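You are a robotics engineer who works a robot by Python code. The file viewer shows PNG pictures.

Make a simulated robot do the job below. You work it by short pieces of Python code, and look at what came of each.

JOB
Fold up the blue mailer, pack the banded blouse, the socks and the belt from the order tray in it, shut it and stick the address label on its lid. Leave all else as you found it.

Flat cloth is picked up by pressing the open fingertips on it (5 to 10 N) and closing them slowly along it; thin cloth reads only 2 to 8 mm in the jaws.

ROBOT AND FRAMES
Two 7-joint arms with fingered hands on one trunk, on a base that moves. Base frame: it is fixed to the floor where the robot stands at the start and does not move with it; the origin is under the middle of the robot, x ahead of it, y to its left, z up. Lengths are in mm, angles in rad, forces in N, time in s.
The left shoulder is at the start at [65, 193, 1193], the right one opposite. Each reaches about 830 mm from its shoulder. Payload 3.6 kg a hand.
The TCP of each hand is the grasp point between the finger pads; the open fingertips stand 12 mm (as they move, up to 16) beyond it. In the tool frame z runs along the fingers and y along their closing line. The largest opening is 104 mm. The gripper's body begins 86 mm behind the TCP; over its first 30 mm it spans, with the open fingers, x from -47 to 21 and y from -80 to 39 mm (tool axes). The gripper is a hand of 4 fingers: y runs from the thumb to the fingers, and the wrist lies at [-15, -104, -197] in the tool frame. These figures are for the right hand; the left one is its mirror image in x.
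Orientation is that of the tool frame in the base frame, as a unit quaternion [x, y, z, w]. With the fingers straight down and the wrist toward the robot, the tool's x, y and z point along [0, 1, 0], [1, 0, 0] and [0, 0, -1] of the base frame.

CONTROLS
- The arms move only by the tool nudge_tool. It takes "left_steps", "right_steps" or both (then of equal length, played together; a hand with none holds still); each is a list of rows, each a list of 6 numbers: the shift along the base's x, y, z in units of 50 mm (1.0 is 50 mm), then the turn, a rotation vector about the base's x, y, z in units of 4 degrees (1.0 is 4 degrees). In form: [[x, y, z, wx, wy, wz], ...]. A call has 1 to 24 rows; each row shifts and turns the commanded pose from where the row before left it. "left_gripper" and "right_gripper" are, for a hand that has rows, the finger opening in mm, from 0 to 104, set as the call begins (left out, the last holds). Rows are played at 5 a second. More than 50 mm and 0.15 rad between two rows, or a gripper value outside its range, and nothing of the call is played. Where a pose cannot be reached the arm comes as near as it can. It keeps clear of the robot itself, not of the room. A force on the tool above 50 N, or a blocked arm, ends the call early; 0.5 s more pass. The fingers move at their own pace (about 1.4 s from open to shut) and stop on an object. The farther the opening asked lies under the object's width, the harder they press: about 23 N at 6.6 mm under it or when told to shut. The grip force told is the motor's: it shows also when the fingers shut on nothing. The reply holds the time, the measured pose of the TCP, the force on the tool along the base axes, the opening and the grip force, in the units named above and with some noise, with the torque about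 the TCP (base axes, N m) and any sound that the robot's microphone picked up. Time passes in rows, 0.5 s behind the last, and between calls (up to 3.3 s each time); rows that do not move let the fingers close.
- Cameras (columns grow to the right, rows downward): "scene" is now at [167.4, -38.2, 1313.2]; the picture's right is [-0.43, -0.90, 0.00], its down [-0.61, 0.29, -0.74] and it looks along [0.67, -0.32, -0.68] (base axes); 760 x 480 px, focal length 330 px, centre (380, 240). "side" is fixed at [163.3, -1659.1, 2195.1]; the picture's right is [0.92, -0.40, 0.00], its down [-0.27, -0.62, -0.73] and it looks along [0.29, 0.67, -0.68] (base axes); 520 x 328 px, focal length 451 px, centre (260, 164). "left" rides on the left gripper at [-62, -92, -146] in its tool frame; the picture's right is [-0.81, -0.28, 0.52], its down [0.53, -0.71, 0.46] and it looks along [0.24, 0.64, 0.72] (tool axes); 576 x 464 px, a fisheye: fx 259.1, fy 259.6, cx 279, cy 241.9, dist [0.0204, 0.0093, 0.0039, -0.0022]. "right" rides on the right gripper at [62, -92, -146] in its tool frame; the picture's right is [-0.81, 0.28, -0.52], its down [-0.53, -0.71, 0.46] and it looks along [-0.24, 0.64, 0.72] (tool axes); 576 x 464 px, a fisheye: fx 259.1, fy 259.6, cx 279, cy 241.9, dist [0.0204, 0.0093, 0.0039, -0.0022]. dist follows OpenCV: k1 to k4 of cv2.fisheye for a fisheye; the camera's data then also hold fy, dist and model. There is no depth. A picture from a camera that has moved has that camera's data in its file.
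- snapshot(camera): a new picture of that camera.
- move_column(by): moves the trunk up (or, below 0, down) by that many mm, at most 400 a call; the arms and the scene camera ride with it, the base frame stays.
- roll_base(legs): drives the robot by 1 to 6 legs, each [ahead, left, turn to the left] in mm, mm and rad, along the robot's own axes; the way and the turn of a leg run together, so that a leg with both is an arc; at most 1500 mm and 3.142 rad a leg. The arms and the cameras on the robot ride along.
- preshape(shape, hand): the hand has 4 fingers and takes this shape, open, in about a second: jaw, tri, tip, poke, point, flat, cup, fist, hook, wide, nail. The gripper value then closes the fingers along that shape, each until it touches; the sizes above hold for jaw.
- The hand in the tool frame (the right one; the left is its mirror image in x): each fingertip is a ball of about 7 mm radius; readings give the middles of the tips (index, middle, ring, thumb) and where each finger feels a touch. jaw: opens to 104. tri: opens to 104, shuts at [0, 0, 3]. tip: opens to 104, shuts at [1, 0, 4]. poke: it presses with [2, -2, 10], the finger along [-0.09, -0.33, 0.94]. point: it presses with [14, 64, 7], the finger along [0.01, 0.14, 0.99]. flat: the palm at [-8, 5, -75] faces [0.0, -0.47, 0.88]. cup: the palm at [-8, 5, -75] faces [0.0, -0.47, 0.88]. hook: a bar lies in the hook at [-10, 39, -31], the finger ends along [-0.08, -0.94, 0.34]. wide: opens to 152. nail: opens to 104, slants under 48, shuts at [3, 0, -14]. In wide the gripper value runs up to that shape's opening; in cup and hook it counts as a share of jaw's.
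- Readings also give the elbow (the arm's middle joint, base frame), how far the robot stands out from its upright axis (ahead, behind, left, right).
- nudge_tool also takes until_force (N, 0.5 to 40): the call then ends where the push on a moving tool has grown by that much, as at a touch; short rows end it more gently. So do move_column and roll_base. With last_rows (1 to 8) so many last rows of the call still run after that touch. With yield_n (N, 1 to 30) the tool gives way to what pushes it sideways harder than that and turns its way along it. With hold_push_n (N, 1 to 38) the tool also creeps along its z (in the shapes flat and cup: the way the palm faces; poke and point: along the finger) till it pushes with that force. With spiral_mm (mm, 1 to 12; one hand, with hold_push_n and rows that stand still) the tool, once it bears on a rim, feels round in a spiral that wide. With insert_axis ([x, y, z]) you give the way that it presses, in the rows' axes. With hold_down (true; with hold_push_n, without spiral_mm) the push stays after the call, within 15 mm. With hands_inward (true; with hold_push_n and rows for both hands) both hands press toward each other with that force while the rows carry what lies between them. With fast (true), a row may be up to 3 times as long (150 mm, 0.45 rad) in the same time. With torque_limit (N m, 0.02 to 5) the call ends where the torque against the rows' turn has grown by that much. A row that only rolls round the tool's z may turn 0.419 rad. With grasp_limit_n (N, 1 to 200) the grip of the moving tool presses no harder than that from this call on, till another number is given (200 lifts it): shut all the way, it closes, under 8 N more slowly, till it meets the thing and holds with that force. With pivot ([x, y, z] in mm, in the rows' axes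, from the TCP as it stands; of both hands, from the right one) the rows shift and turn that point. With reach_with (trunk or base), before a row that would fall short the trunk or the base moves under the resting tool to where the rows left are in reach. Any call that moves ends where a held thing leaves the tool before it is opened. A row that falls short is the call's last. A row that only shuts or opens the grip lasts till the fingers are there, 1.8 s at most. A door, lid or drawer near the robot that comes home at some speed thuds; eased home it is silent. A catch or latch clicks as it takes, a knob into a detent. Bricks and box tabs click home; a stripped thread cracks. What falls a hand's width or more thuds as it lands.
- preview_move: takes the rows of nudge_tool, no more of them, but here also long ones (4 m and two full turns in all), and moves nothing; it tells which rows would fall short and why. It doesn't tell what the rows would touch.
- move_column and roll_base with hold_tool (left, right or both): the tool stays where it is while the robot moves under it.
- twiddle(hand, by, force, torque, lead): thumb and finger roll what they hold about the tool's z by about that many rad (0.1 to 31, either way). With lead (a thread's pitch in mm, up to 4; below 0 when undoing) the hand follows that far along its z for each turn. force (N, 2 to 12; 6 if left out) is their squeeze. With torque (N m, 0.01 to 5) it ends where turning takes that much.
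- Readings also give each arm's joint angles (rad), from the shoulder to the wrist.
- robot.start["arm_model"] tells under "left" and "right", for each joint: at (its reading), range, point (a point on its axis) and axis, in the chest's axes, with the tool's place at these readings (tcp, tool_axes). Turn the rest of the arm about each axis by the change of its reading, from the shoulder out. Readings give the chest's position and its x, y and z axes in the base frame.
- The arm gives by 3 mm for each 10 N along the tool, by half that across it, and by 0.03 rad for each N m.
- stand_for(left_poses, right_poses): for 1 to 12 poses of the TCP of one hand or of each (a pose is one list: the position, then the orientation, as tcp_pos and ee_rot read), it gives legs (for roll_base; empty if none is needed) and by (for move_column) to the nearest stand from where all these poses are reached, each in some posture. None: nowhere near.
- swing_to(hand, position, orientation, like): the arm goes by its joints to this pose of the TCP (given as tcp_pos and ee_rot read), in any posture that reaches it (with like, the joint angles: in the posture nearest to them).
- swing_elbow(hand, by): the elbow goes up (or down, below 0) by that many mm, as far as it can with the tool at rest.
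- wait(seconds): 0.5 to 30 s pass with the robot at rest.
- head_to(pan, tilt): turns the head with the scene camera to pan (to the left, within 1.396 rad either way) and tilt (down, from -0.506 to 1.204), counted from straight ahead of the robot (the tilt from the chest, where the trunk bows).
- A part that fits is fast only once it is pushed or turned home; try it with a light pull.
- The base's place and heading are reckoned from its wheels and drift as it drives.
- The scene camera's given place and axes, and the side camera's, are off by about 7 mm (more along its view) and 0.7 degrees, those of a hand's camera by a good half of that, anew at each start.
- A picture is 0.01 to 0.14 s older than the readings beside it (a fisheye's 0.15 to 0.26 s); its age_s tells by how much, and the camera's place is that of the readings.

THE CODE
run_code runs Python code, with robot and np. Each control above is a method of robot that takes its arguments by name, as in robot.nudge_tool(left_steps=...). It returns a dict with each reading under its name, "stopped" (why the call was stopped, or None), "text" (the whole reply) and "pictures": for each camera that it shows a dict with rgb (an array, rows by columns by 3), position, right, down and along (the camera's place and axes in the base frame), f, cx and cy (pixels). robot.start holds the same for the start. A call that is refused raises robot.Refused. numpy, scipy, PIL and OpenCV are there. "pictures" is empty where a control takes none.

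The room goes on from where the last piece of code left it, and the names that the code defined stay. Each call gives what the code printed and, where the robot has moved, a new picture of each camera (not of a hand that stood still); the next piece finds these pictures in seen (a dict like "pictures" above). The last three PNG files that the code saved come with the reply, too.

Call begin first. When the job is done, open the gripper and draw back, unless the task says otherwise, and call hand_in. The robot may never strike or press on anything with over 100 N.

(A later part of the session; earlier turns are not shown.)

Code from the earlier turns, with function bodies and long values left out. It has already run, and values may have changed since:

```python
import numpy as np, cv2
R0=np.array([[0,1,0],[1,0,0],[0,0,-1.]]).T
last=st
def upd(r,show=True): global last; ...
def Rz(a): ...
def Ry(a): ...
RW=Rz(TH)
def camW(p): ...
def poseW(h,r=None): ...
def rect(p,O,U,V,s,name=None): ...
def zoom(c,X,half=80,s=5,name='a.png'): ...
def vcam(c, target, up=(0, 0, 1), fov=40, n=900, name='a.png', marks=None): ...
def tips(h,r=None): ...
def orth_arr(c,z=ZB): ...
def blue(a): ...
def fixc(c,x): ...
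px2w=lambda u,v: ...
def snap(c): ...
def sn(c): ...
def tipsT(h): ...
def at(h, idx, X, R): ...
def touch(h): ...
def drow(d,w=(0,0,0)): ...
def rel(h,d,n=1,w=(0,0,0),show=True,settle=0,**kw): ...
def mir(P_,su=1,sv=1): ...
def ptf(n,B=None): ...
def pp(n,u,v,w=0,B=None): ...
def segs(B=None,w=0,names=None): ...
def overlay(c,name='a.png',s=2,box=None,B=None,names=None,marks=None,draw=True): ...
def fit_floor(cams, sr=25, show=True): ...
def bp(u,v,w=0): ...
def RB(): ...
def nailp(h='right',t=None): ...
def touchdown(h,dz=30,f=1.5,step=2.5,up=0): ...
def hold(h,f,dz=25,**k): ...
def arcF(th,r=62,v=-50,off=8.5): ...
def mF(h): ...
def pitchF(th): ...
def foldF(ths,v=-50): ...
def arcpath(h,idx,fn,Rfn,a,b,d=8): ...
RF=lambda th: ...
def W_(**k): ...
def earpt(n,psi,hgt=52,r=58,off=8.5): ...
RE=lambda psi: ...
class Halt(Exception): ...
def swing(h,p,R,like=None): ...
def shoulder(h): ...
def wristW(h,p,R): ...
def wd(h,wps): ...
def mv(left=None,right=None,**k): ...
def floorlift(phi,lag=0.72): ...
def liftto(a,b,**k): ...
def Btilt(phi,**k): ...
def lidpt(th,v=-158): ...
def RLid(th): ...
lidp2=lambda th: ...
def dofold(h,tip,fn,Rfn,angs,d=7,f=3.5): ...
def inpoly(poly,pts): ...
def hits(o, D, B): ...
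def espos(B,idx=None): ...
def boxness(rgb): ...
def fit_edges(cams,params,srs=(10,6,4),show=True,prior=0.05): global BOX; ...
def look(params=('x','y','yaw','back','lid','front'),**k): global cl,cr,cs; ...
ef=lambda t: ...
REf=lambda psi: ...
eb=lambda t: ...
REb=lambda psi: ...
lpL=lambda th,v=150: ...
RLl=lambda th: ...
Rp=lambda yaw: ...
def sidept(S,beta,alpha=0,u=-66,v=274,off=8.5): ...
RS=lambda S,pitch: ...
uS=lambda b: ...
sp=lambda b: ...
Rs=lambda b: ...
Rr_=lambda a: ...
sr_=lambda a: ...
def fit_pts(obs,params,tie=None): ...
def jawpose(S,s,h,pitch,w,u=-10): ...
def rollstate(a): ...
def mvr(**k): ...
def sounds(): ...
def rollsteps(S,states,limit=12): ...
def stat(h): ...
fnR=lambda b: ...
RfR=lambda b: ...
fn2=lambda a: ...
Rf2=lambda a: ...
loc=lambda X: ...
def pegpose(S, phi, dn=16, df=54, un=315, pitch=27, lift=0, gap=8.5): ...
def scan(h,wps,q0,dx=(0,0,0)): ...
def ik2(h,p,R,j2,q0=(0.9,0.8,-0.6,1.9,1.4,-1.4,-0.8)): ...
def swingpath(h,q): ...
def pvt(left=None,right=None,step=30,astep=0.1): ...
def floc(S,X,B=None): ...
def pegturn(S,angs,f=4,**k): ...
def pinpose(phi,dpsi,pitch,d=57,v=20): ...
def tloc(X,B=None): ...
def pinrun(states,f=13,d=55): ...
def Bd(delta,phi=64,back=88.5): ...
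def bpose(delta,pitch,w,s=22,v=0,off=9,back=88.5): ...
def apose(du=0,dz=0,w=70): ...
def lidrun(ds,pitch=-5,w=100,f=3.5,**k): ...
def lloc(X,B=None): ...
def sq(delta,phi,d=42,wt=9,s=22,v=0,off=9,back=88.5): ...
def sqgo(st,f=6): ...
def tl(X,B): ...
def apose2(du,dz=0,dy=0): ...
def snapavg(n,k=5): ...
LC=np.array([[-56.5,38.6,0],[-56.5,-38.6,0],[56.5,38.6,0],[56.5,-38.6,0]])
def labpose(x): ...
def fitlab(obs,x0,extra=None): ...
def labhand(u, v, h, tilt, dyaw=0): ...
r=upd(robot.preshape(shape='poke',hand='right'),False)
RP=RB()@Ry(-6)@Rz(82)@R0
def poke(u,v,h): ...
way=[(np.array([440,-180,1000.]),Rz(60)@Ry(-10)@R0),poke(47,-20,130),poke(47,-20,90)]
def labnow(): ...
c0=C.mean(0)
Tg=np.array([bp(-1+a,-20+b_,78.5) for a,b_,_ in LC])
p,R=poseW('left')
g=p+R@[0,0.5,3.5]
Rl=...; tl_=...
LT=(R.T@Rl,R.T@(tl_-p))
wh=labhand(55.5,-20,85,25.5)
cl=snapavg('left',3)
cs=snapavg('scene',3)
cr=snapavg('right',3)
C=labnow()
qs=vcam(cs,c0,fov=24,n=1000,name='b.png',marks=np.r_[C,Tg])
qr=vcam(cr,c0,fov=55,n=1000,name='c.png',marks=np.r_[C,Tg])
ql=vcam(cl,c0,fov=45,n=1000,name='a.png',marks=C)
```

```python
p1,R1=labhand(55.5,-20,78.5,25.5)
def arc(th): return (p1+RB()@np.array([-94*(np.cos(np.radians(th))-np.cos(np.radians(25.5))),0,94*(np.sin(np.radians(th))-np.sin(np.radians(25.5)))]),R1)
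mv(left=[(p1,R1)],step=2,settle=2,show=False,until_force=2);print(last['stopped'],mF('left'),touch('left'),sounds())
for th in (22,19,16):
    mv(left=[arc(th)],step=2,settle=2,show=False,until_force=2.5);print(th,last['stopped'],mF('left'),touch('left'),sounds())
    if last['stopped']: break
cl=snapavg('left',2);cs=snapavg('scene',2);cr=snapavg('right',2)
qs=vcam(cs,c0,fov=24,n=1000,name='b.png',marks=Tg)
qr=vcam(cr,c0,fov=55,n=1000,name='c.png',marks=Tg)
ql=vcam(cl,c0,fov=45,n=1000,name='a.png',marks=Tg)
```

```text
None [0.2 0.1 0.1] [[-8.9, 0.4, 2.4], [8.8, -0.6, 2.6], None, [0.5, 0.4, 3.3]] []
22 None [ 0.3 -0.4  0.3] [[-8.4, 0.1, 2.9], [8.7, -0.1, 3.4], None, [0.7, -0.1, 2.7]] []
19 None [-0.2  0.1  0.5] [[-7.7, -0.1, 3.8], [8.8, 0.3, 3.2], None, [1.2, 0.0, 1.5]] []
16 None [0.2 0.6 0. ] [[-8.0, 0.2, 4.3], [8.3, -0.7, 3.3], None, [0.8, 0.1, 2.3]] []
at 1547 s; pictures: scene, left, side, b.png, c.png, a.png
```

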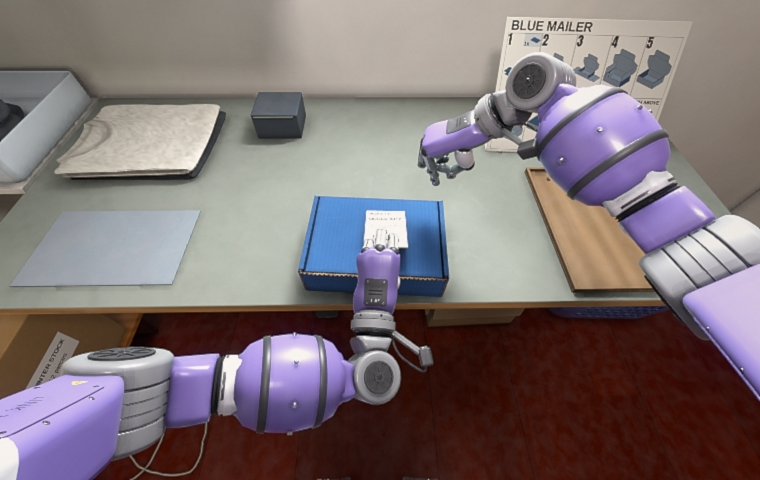

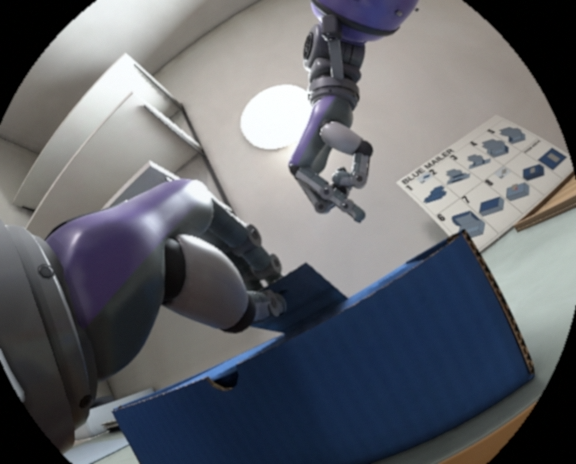

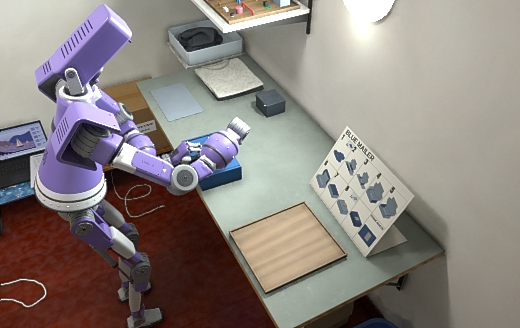

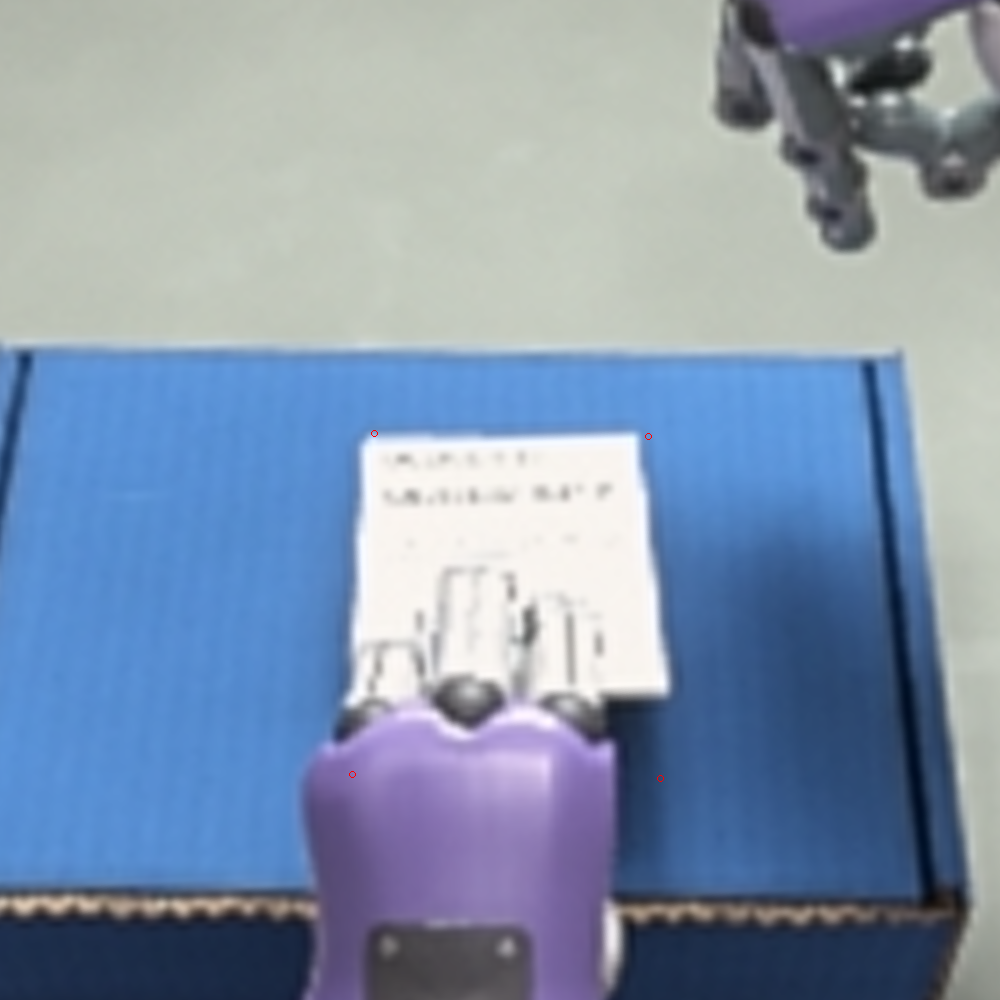

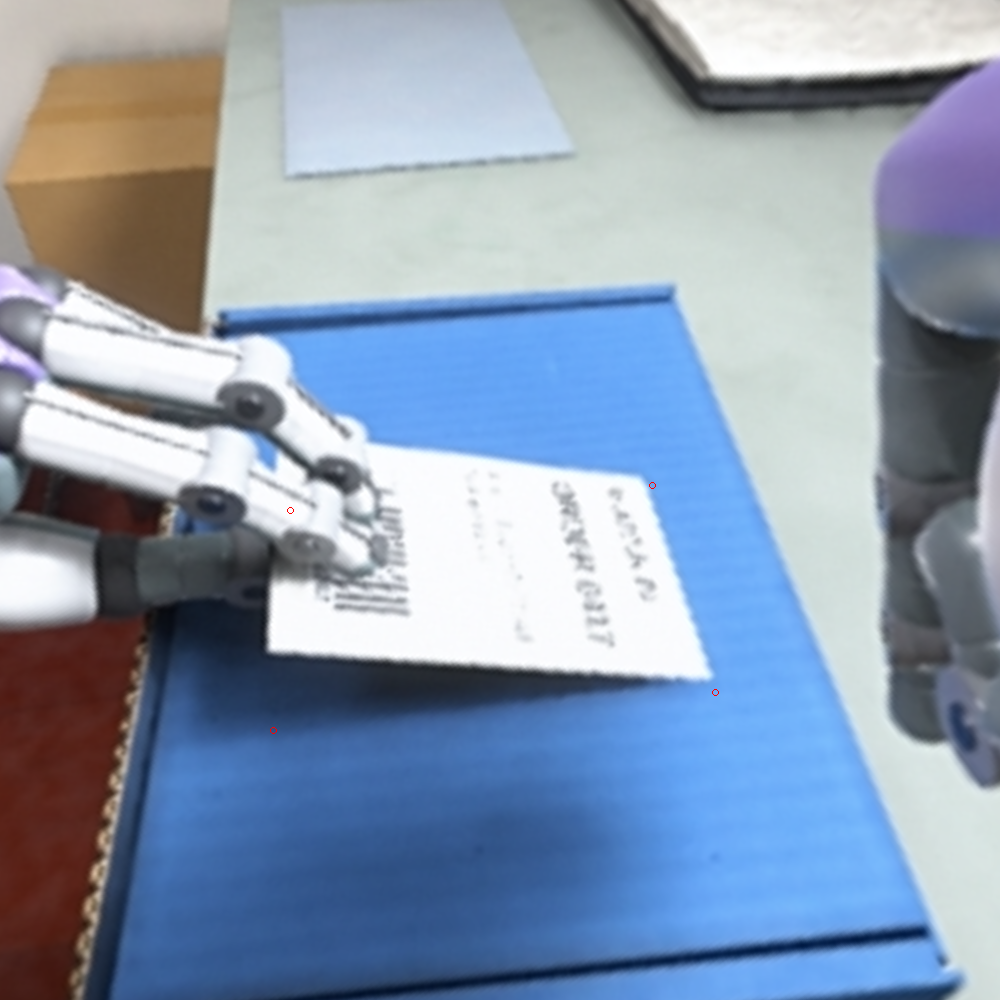

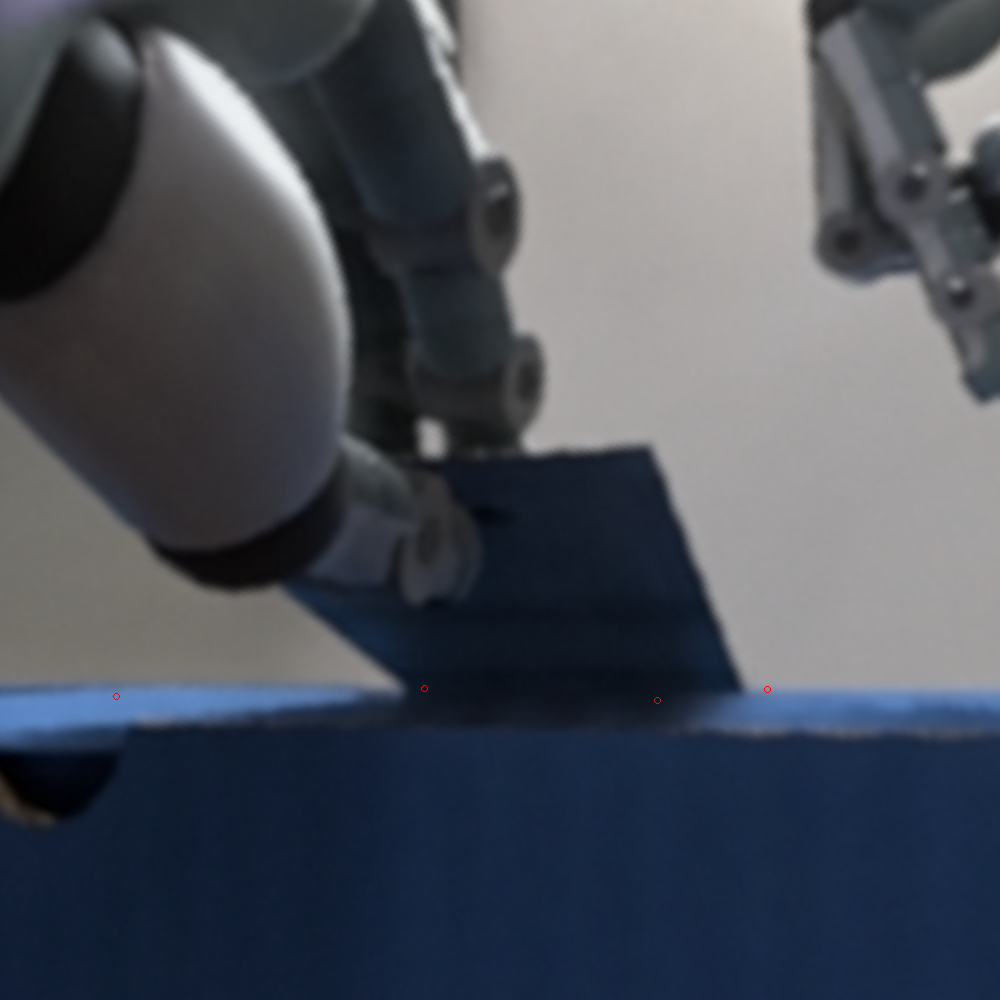

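```python
pa,Ra=arc(14)
mv(left=[(pa+RB()@[1,-0.5,0],Rz(-1.5)@Ra)],step=1.5,astep=0.02,settle=2,show=False,until_force=2.5);print(last['stopped'],mF('left'),touch('left'))
cs=snapavg('scene',2);qs=vcam(cs,c0,fov=24,n=1000,name='a.png',marks=Tg)
way=[poke(55,-40,125),poke(46,-22,105),poke(46,-22,88)]
pvt(right=way,step=15)
mv(right=way,step=15,show=False,until_force=2);print(last['stopped'])
mv(right=poke(46,-22,76),step=1.2,until_force=1.5,show=False);print(last['stopped'])
r=upd(robot.nudge_tool(right_steps=[[0]*6]*4,hold_push_n=3,hold_down=True),False)
p,R=poseW('right');print(loc(p+R@[2,-2,10]),mF('right'),touch('right'),mF('left'),sounds())
cs=snapavg('scene',2);cr=snapavg('right',2)
qs=vcam(cs,c0,fov=24,n=1000,name='b.png',marks=Tg)
qr=vcam(cr,c0,fov=60,n=1000,name='c.png',marks=Tg)
```

```text
None [-0.5  0.1  0.3] [[-7.3, 0.4, 3.7], [8.9, 0.2, 4.3], None, [1.2, -1.2, 2.9]]
None
stopped in row 8 (right hand): the force on the tool changed by as much as was asked; the commanded pose now lies on the row's line, as far along as the tool got
[ 45.4 -23.6  82.6] [0.2 0.5 2.5] [[4.8, 3.1, 10.5], None, None, None] [-0.   0.  -0.3] []
at 1557 s; pictures: scene, right, left, side, a.png, b.png, c.png
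```

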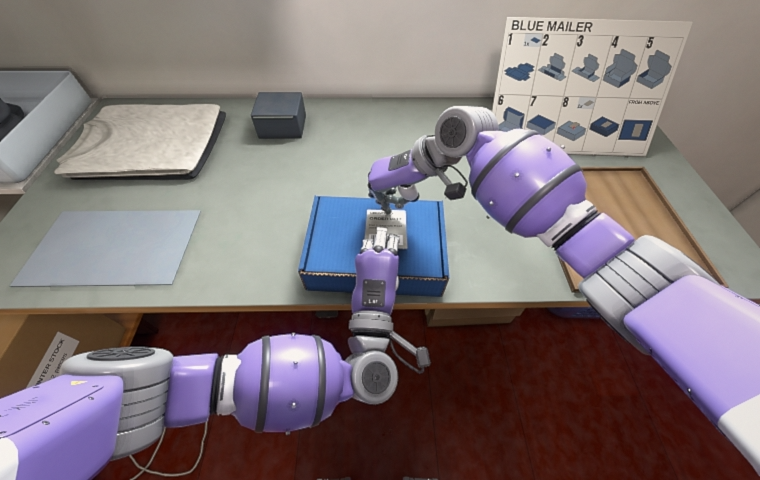

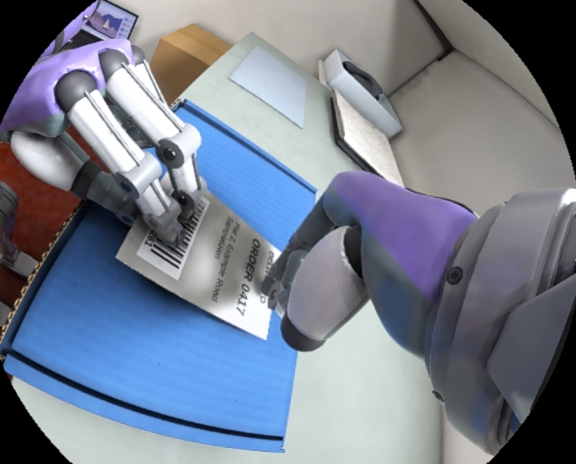

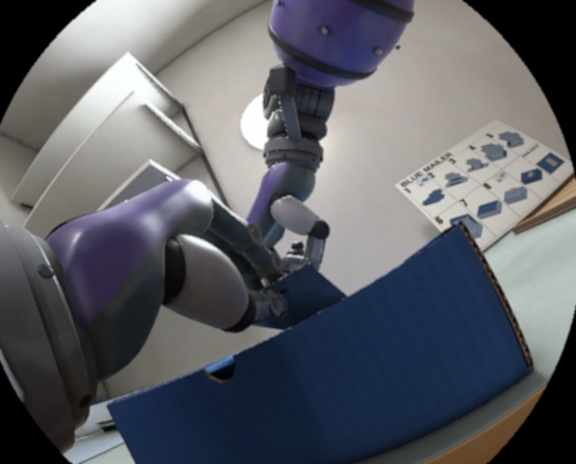

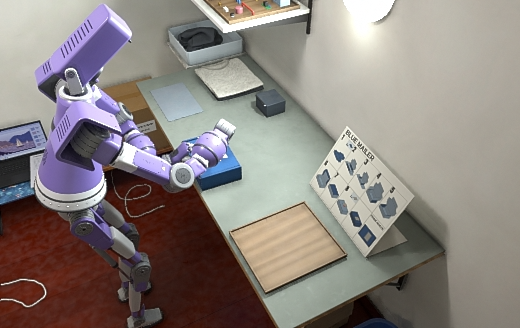

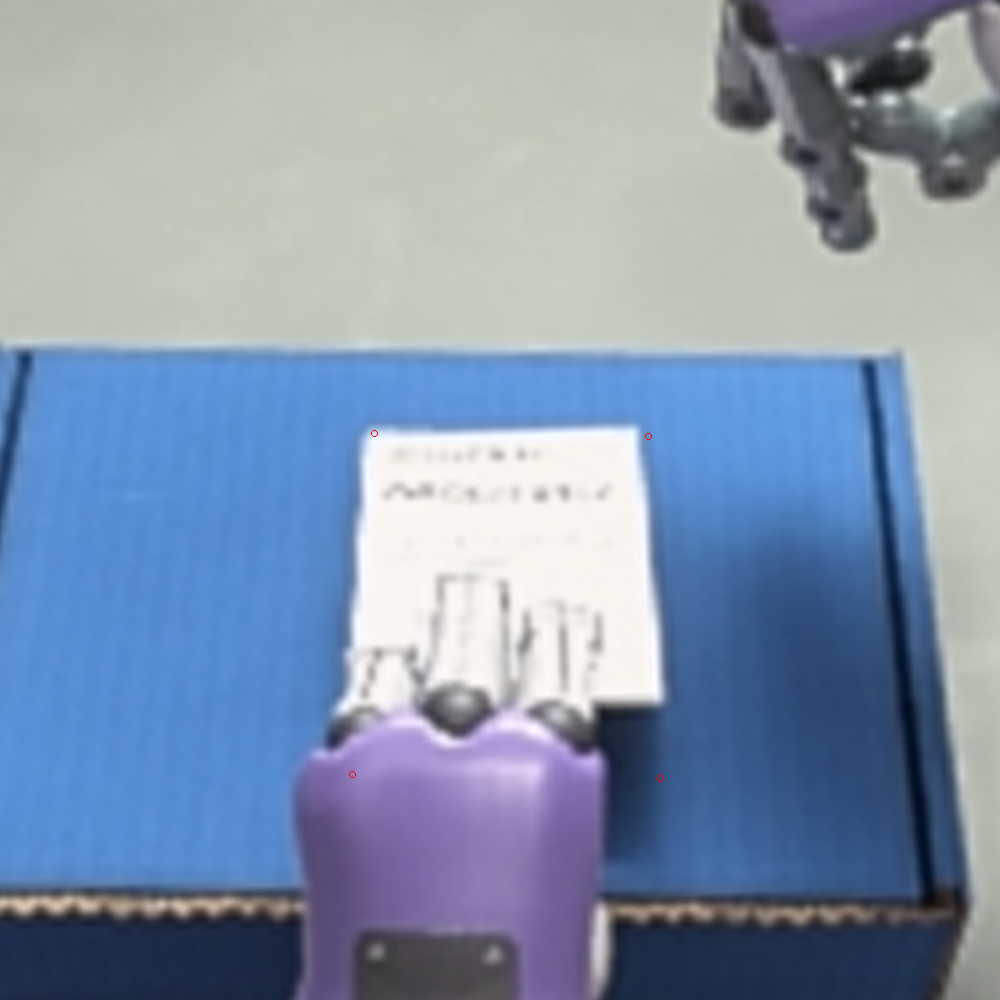

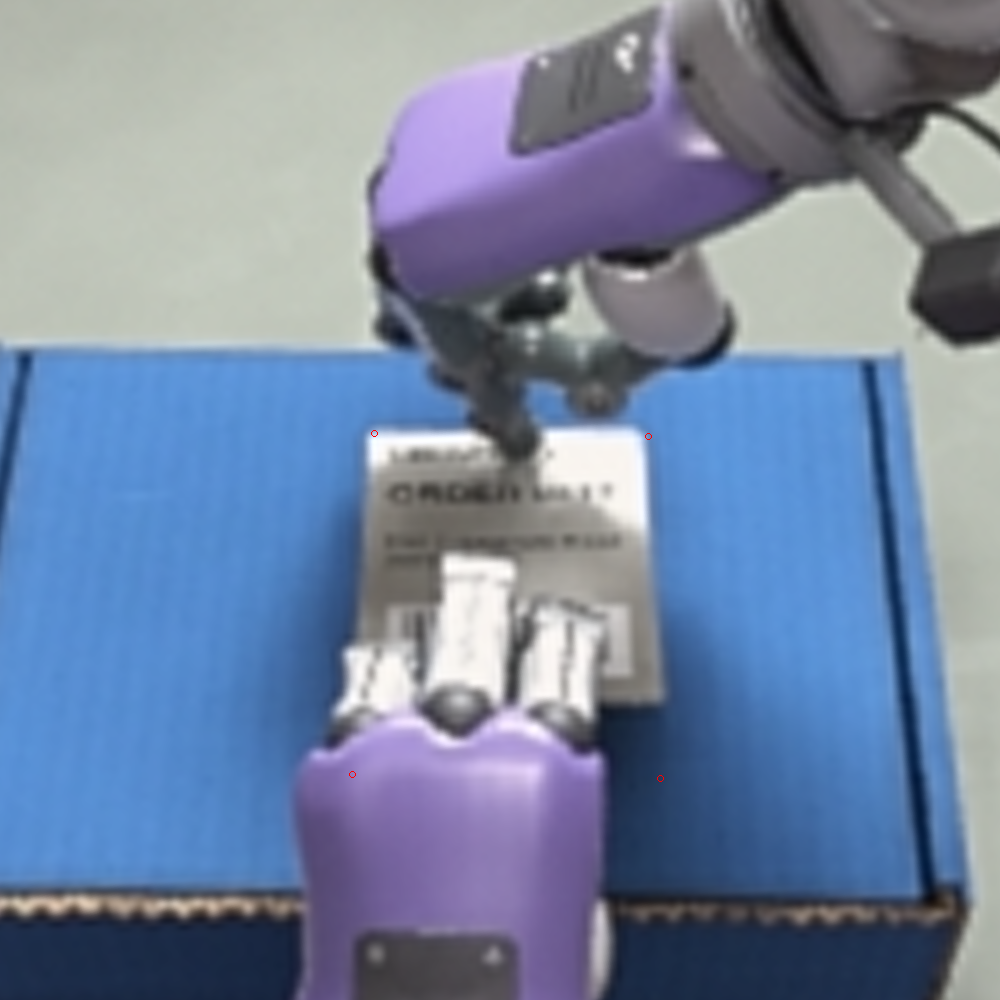

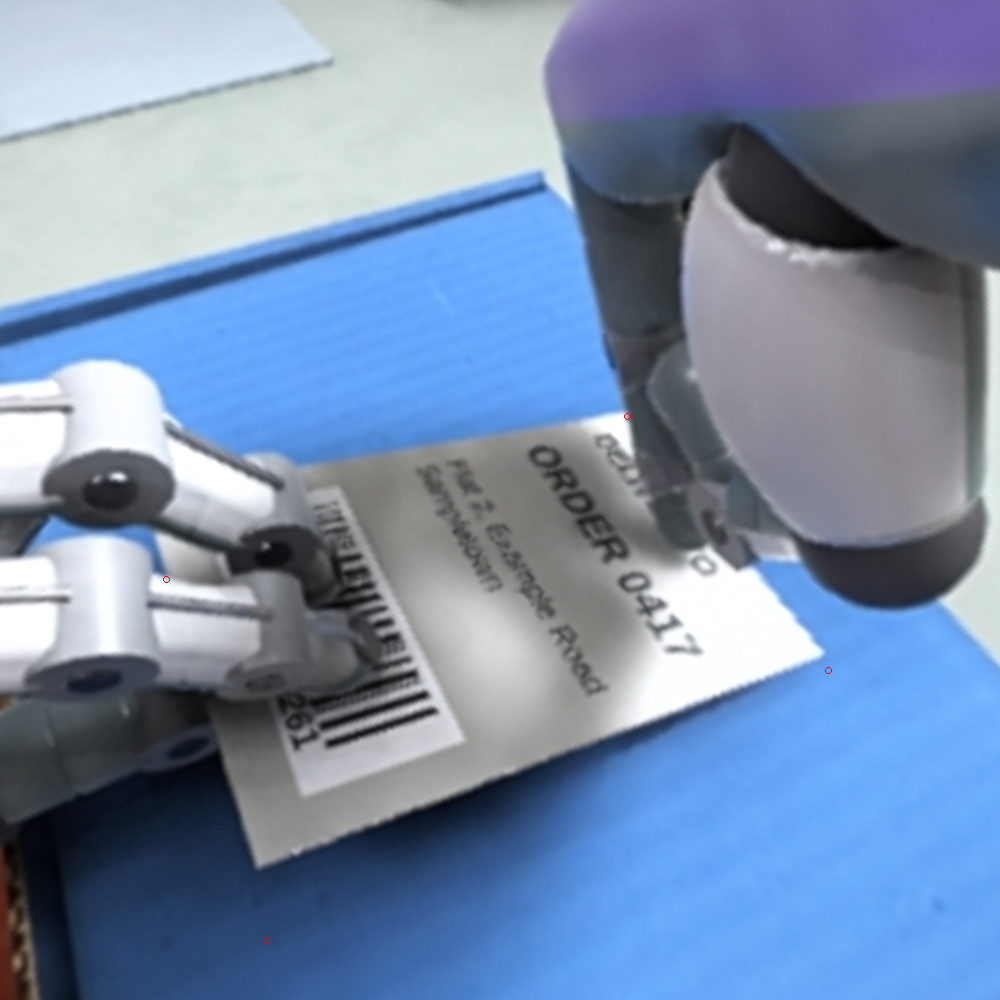

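```python
rel('left',[0,0,0],3,left_gripper=9,show=False);print(touch('left'),mF('left'),mF('right'))
d=RB()@np.array([-1,0,0.])
for i in range(4):
    rel('left',d*9,4,settle=1,show=False,until_force=3);print(last['stopped'],touch('left'),mF('right'),sounds())
    if last['stopped'] and 'held' not in last['stopped']: break
cs=snapavg('scene',2);cr=snapavg('right',2)
p,R=poseW('right');print(loc(p+R@[2,-2,10]))
qs=vcam(cs,c0,fov=24,n=1000,name='b.png',marks=Tg)
qr=vcam(cr,c0,fov=60,n=1000,name='c.png',marks=Tg)
```

```text
None [-0.1  0.2 -0.1] [-0.   0.4  2.1]
None [None, None, None, [0.3, -3.1, 1.2]] [ 0.4 -0.1  2.3] []
None None [-0.2  0.2  1.3] []
None None [-0.2 -0.1  3. ] []
None None [-0.8 -0.4  1.5] []
[ 45.8 -24.9  77.8]
at 1564 s; pictures: scene, right, left, side, b.png, c.png
```

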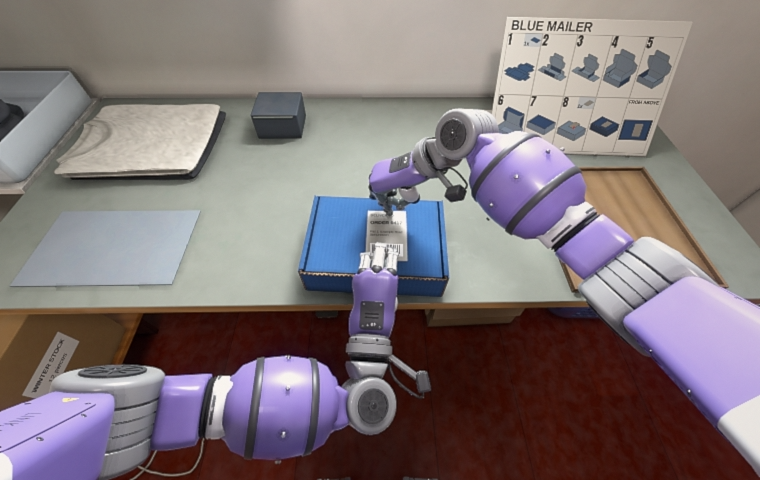

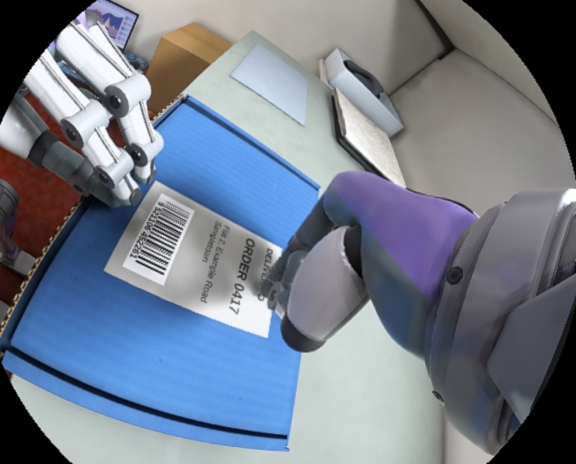

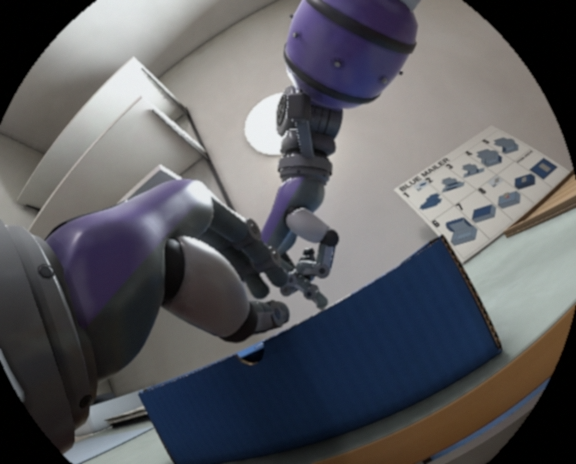

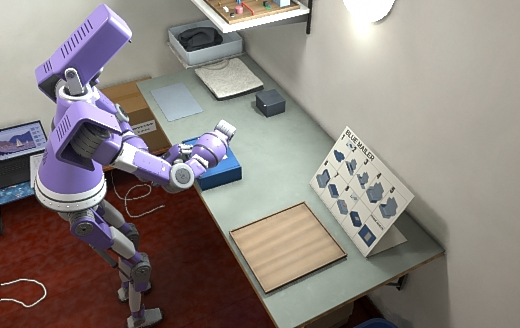

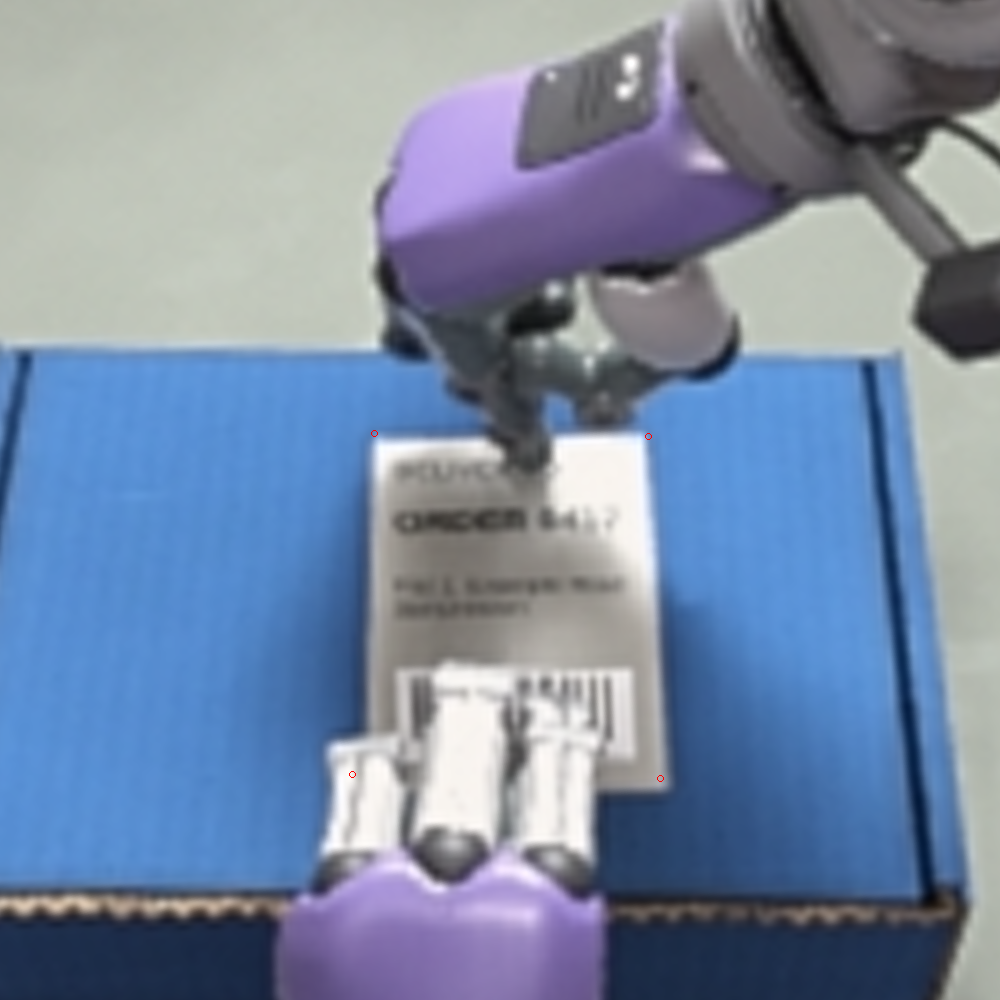

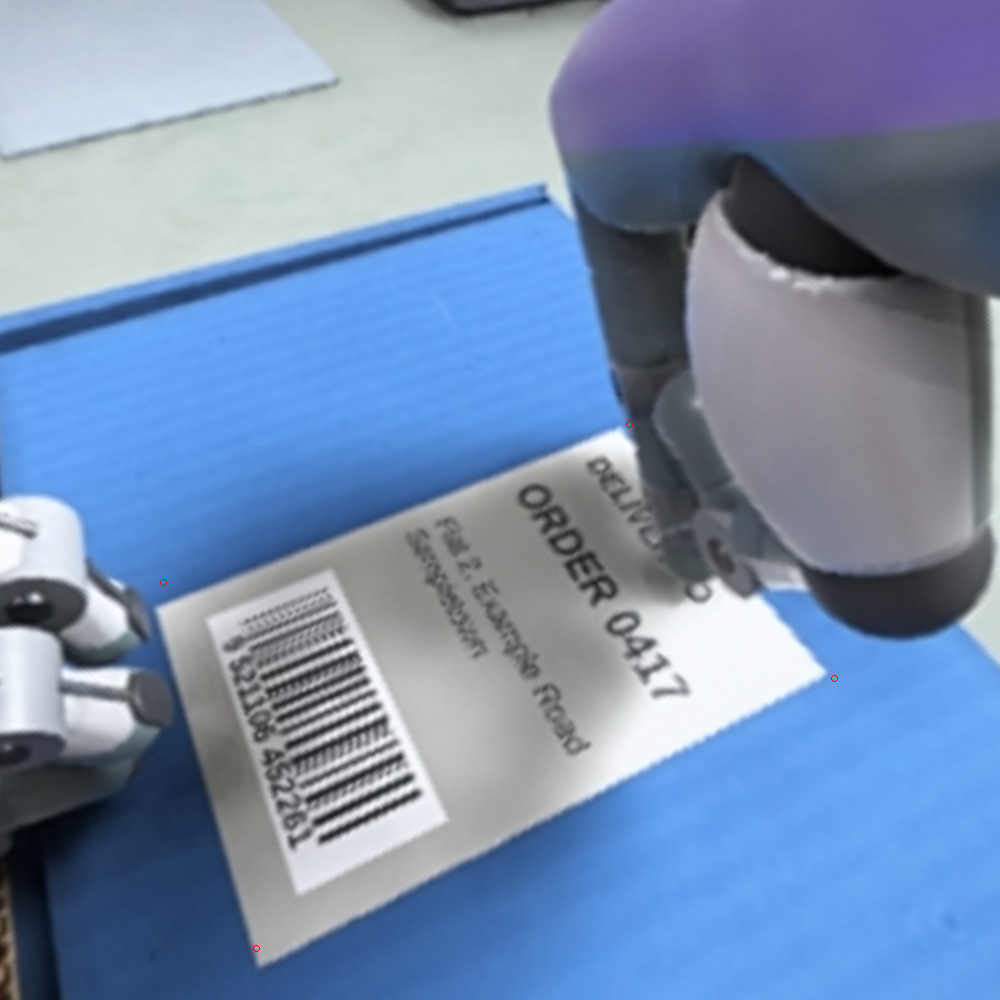

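```python
r=upd(robot.nudge_tool(right_steps=[[0]*6]*8,hold_push_n=8,hold_down=True),False);print(mF('right'),sounds())
p,R=poseW('left')
mv(left=[(p+[-15,0,40],R),(np.array([400,270,1020.]),Rz(-20)@Ry(-40)@R0)],step=25,show=False,lg=60)
def press(u,v,f=9,n=8):
    p,R=poseW('right');q=loc(p+R@[2,-2,10])
    mv(right=[poke(q[0],q[1],90),poke(u,v,90),poke(u,v,82)],step=12,show=False)
    mv(right=poke(u,v,70),step=2,until_force=2,show=False)
    upd(robot.nudge_tool(right_steps=[[0]*6]*n,hold_push_n=f),False)
    p,R=poseW('right');print((u,v),loc(p+R@[2,-2,10]),mF('right'),RW.T@np.array(last['right_wrist_force']),sounds())
press(-2,-22,10,12)
press(-45,-22,8)
cs=snapavg('scene',2);cr=snapavg('right',2)
qs=vcam(cs,c0,fov=24,n=1000,name='b.png',marks=Tg)
qr=vcam(cr,c0,fov=70,n=1000,name='c.png',marks=Tg)
```

```text
[-2.2 -0.   8. ] []
(-2, -22) [ -1.4 -23.1  76.4] [-1.   1.8  9.3] [-1.8  1.9 10.5] []
(-45, -22) [-45.2 -23.1  75.6] [-1.7  1.2  7.3] [-3.1 -0.2  8.6] []
at 1580 s; pictures: scene, right, left, side, b.png, c.png
```

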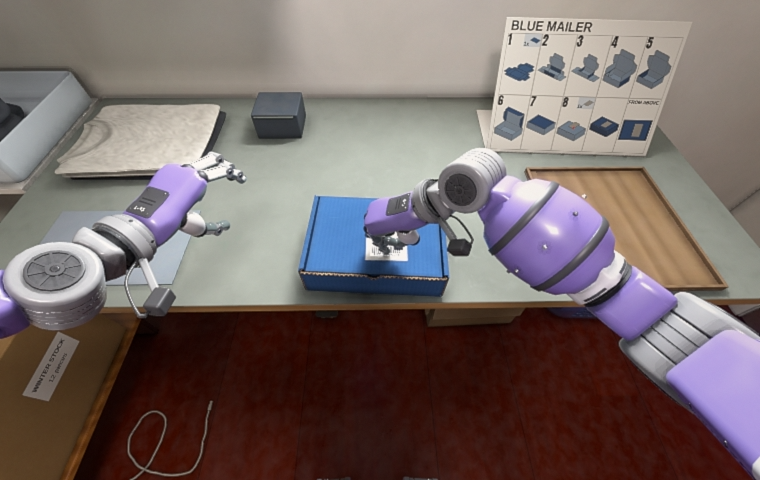

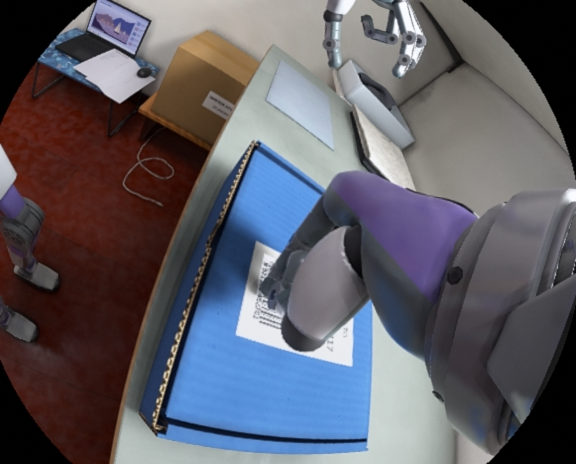

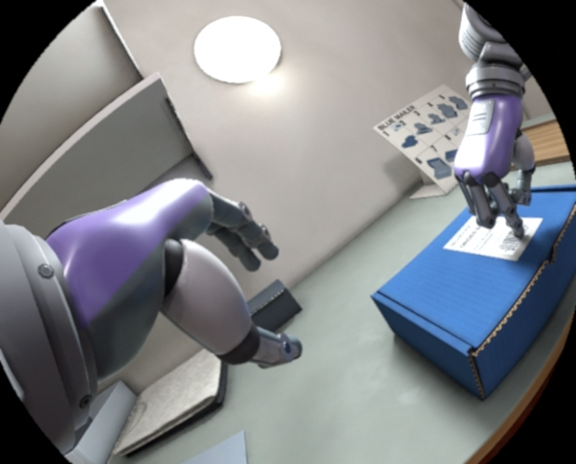

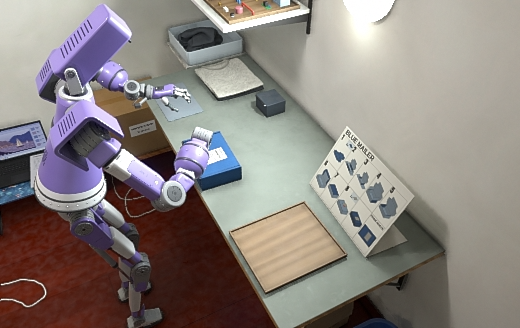

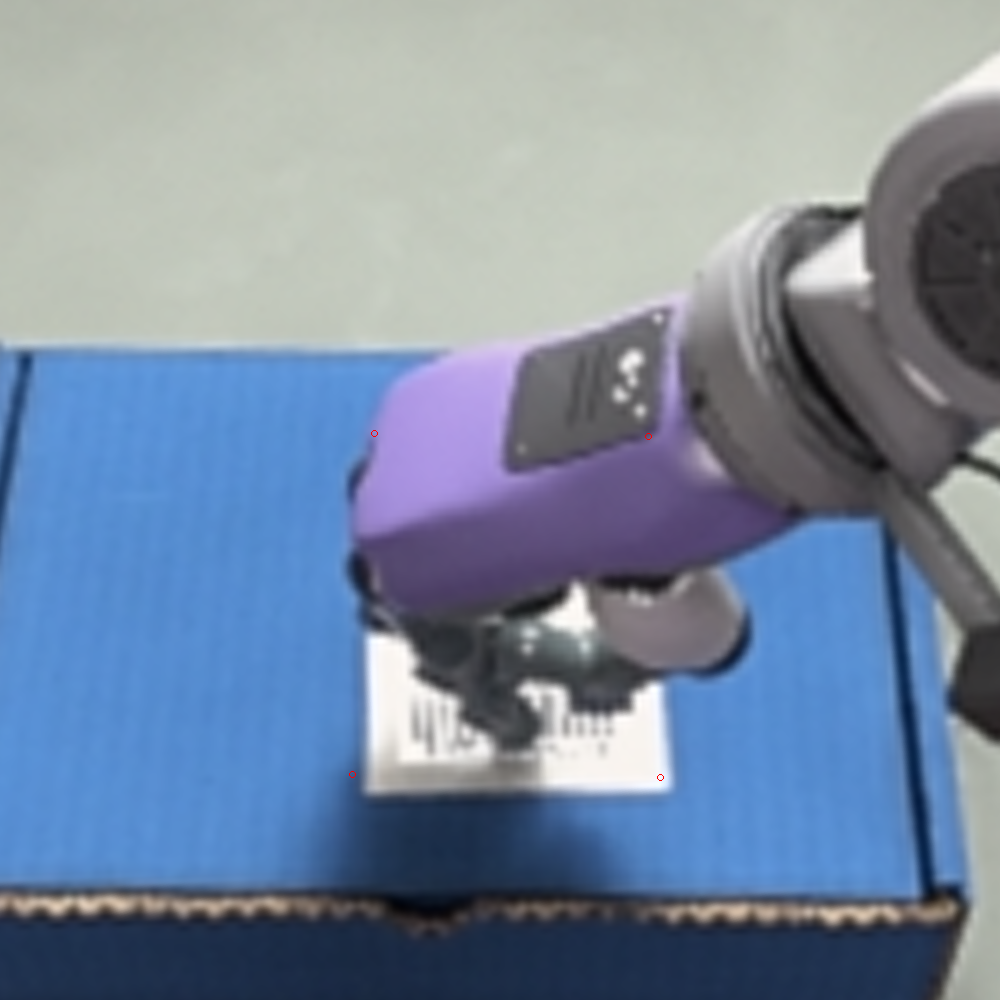

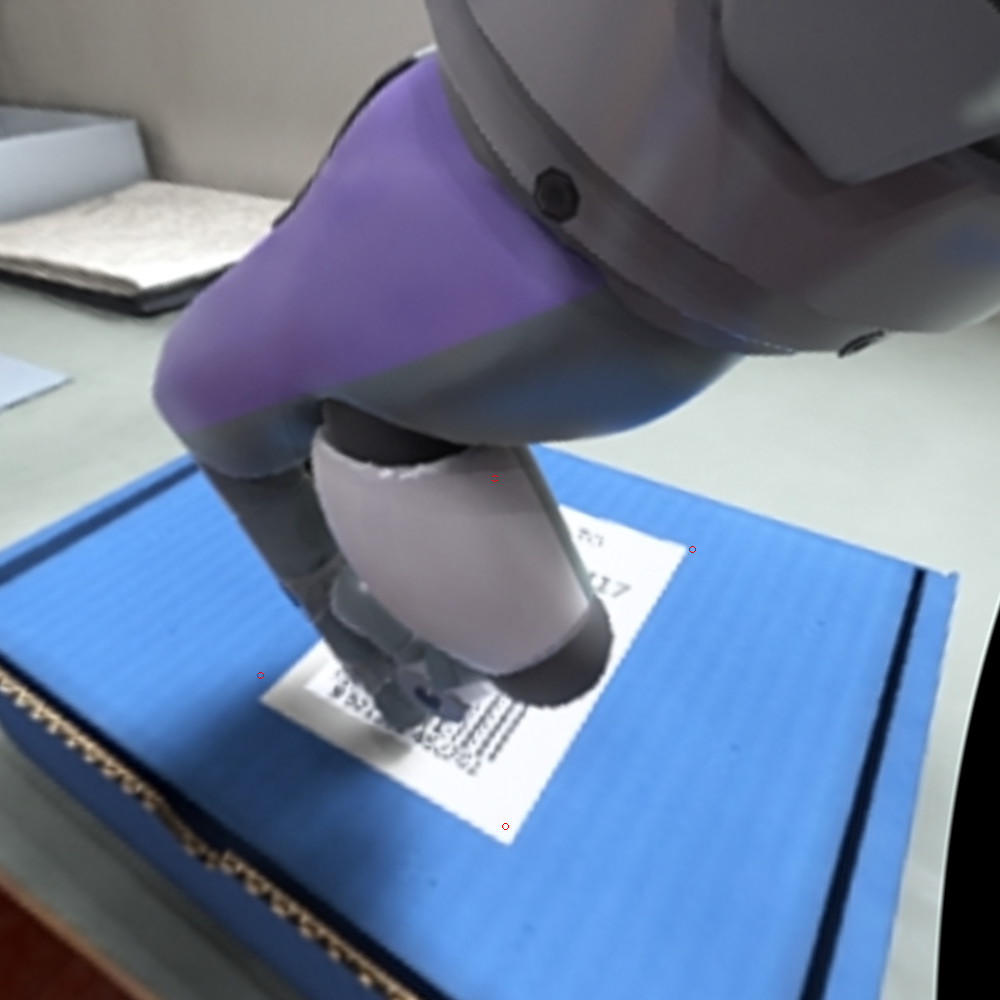

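```python
for u,v in((-47,5),(-47,-50),(-2,-49),(44,-47),(44,8),(-2,7),(22,-21),(-24,-22)): press(u,v,8,7)
p,R=poseW('right');q=loc(p+R@[2,-2,10])
mv(right=[poke(q[0],q[1],100),poke(60,-110,140)],step=15,show=False,settle=3)
cs=snapavg('scene',3);cr=snapavg('right',3)
qs=vcam(cs,c0,fov=24,n=1000,name='b.png',marks=Tg)
qr=vcam(cr,c0,fov=65,n=1000,name='c.png',marks=Tg)
```

```text
(-47, 5) [-45.9   3.2  75.2] [-1.2  0.2  7.2] [-2.1  0.1  8.1] []
(-47, -50) [-45.5 -50.4  74.4] [-1.6  1.   7.1] [-1.8  1.1  7.7] []
(-2, -49) [ -1.7 -49.6  77. ] [-1.8  1.7  6.3] [-2.   0.9  9.3] []
(44, -47) [ 45.7 -51.3  76.8] [-2.2  1.1  7.1] [-3.3  0.4  8.9] []
(44, 8) [43.9  6.8 76.3] [-0.7  1.3  6.7] [-1.7 -0.2  6.8] []
(-2, 7) [-0.8  6.6 77.2] [-0.8  0.8  7.2] [-1.1  1.8  9. ] []
(22, -21) [ 23.5 -21.8  77.4] [-2.3  1.2  6.9] [-1.8  2.3  6.2] []
(-24, -22) [-23.6 -24.2  76.4] [-1.   1.6  7.4] [-2.4  2.6  9.9] []
at 1620 s; pictures: scene, right, side, b.png, c.png
```

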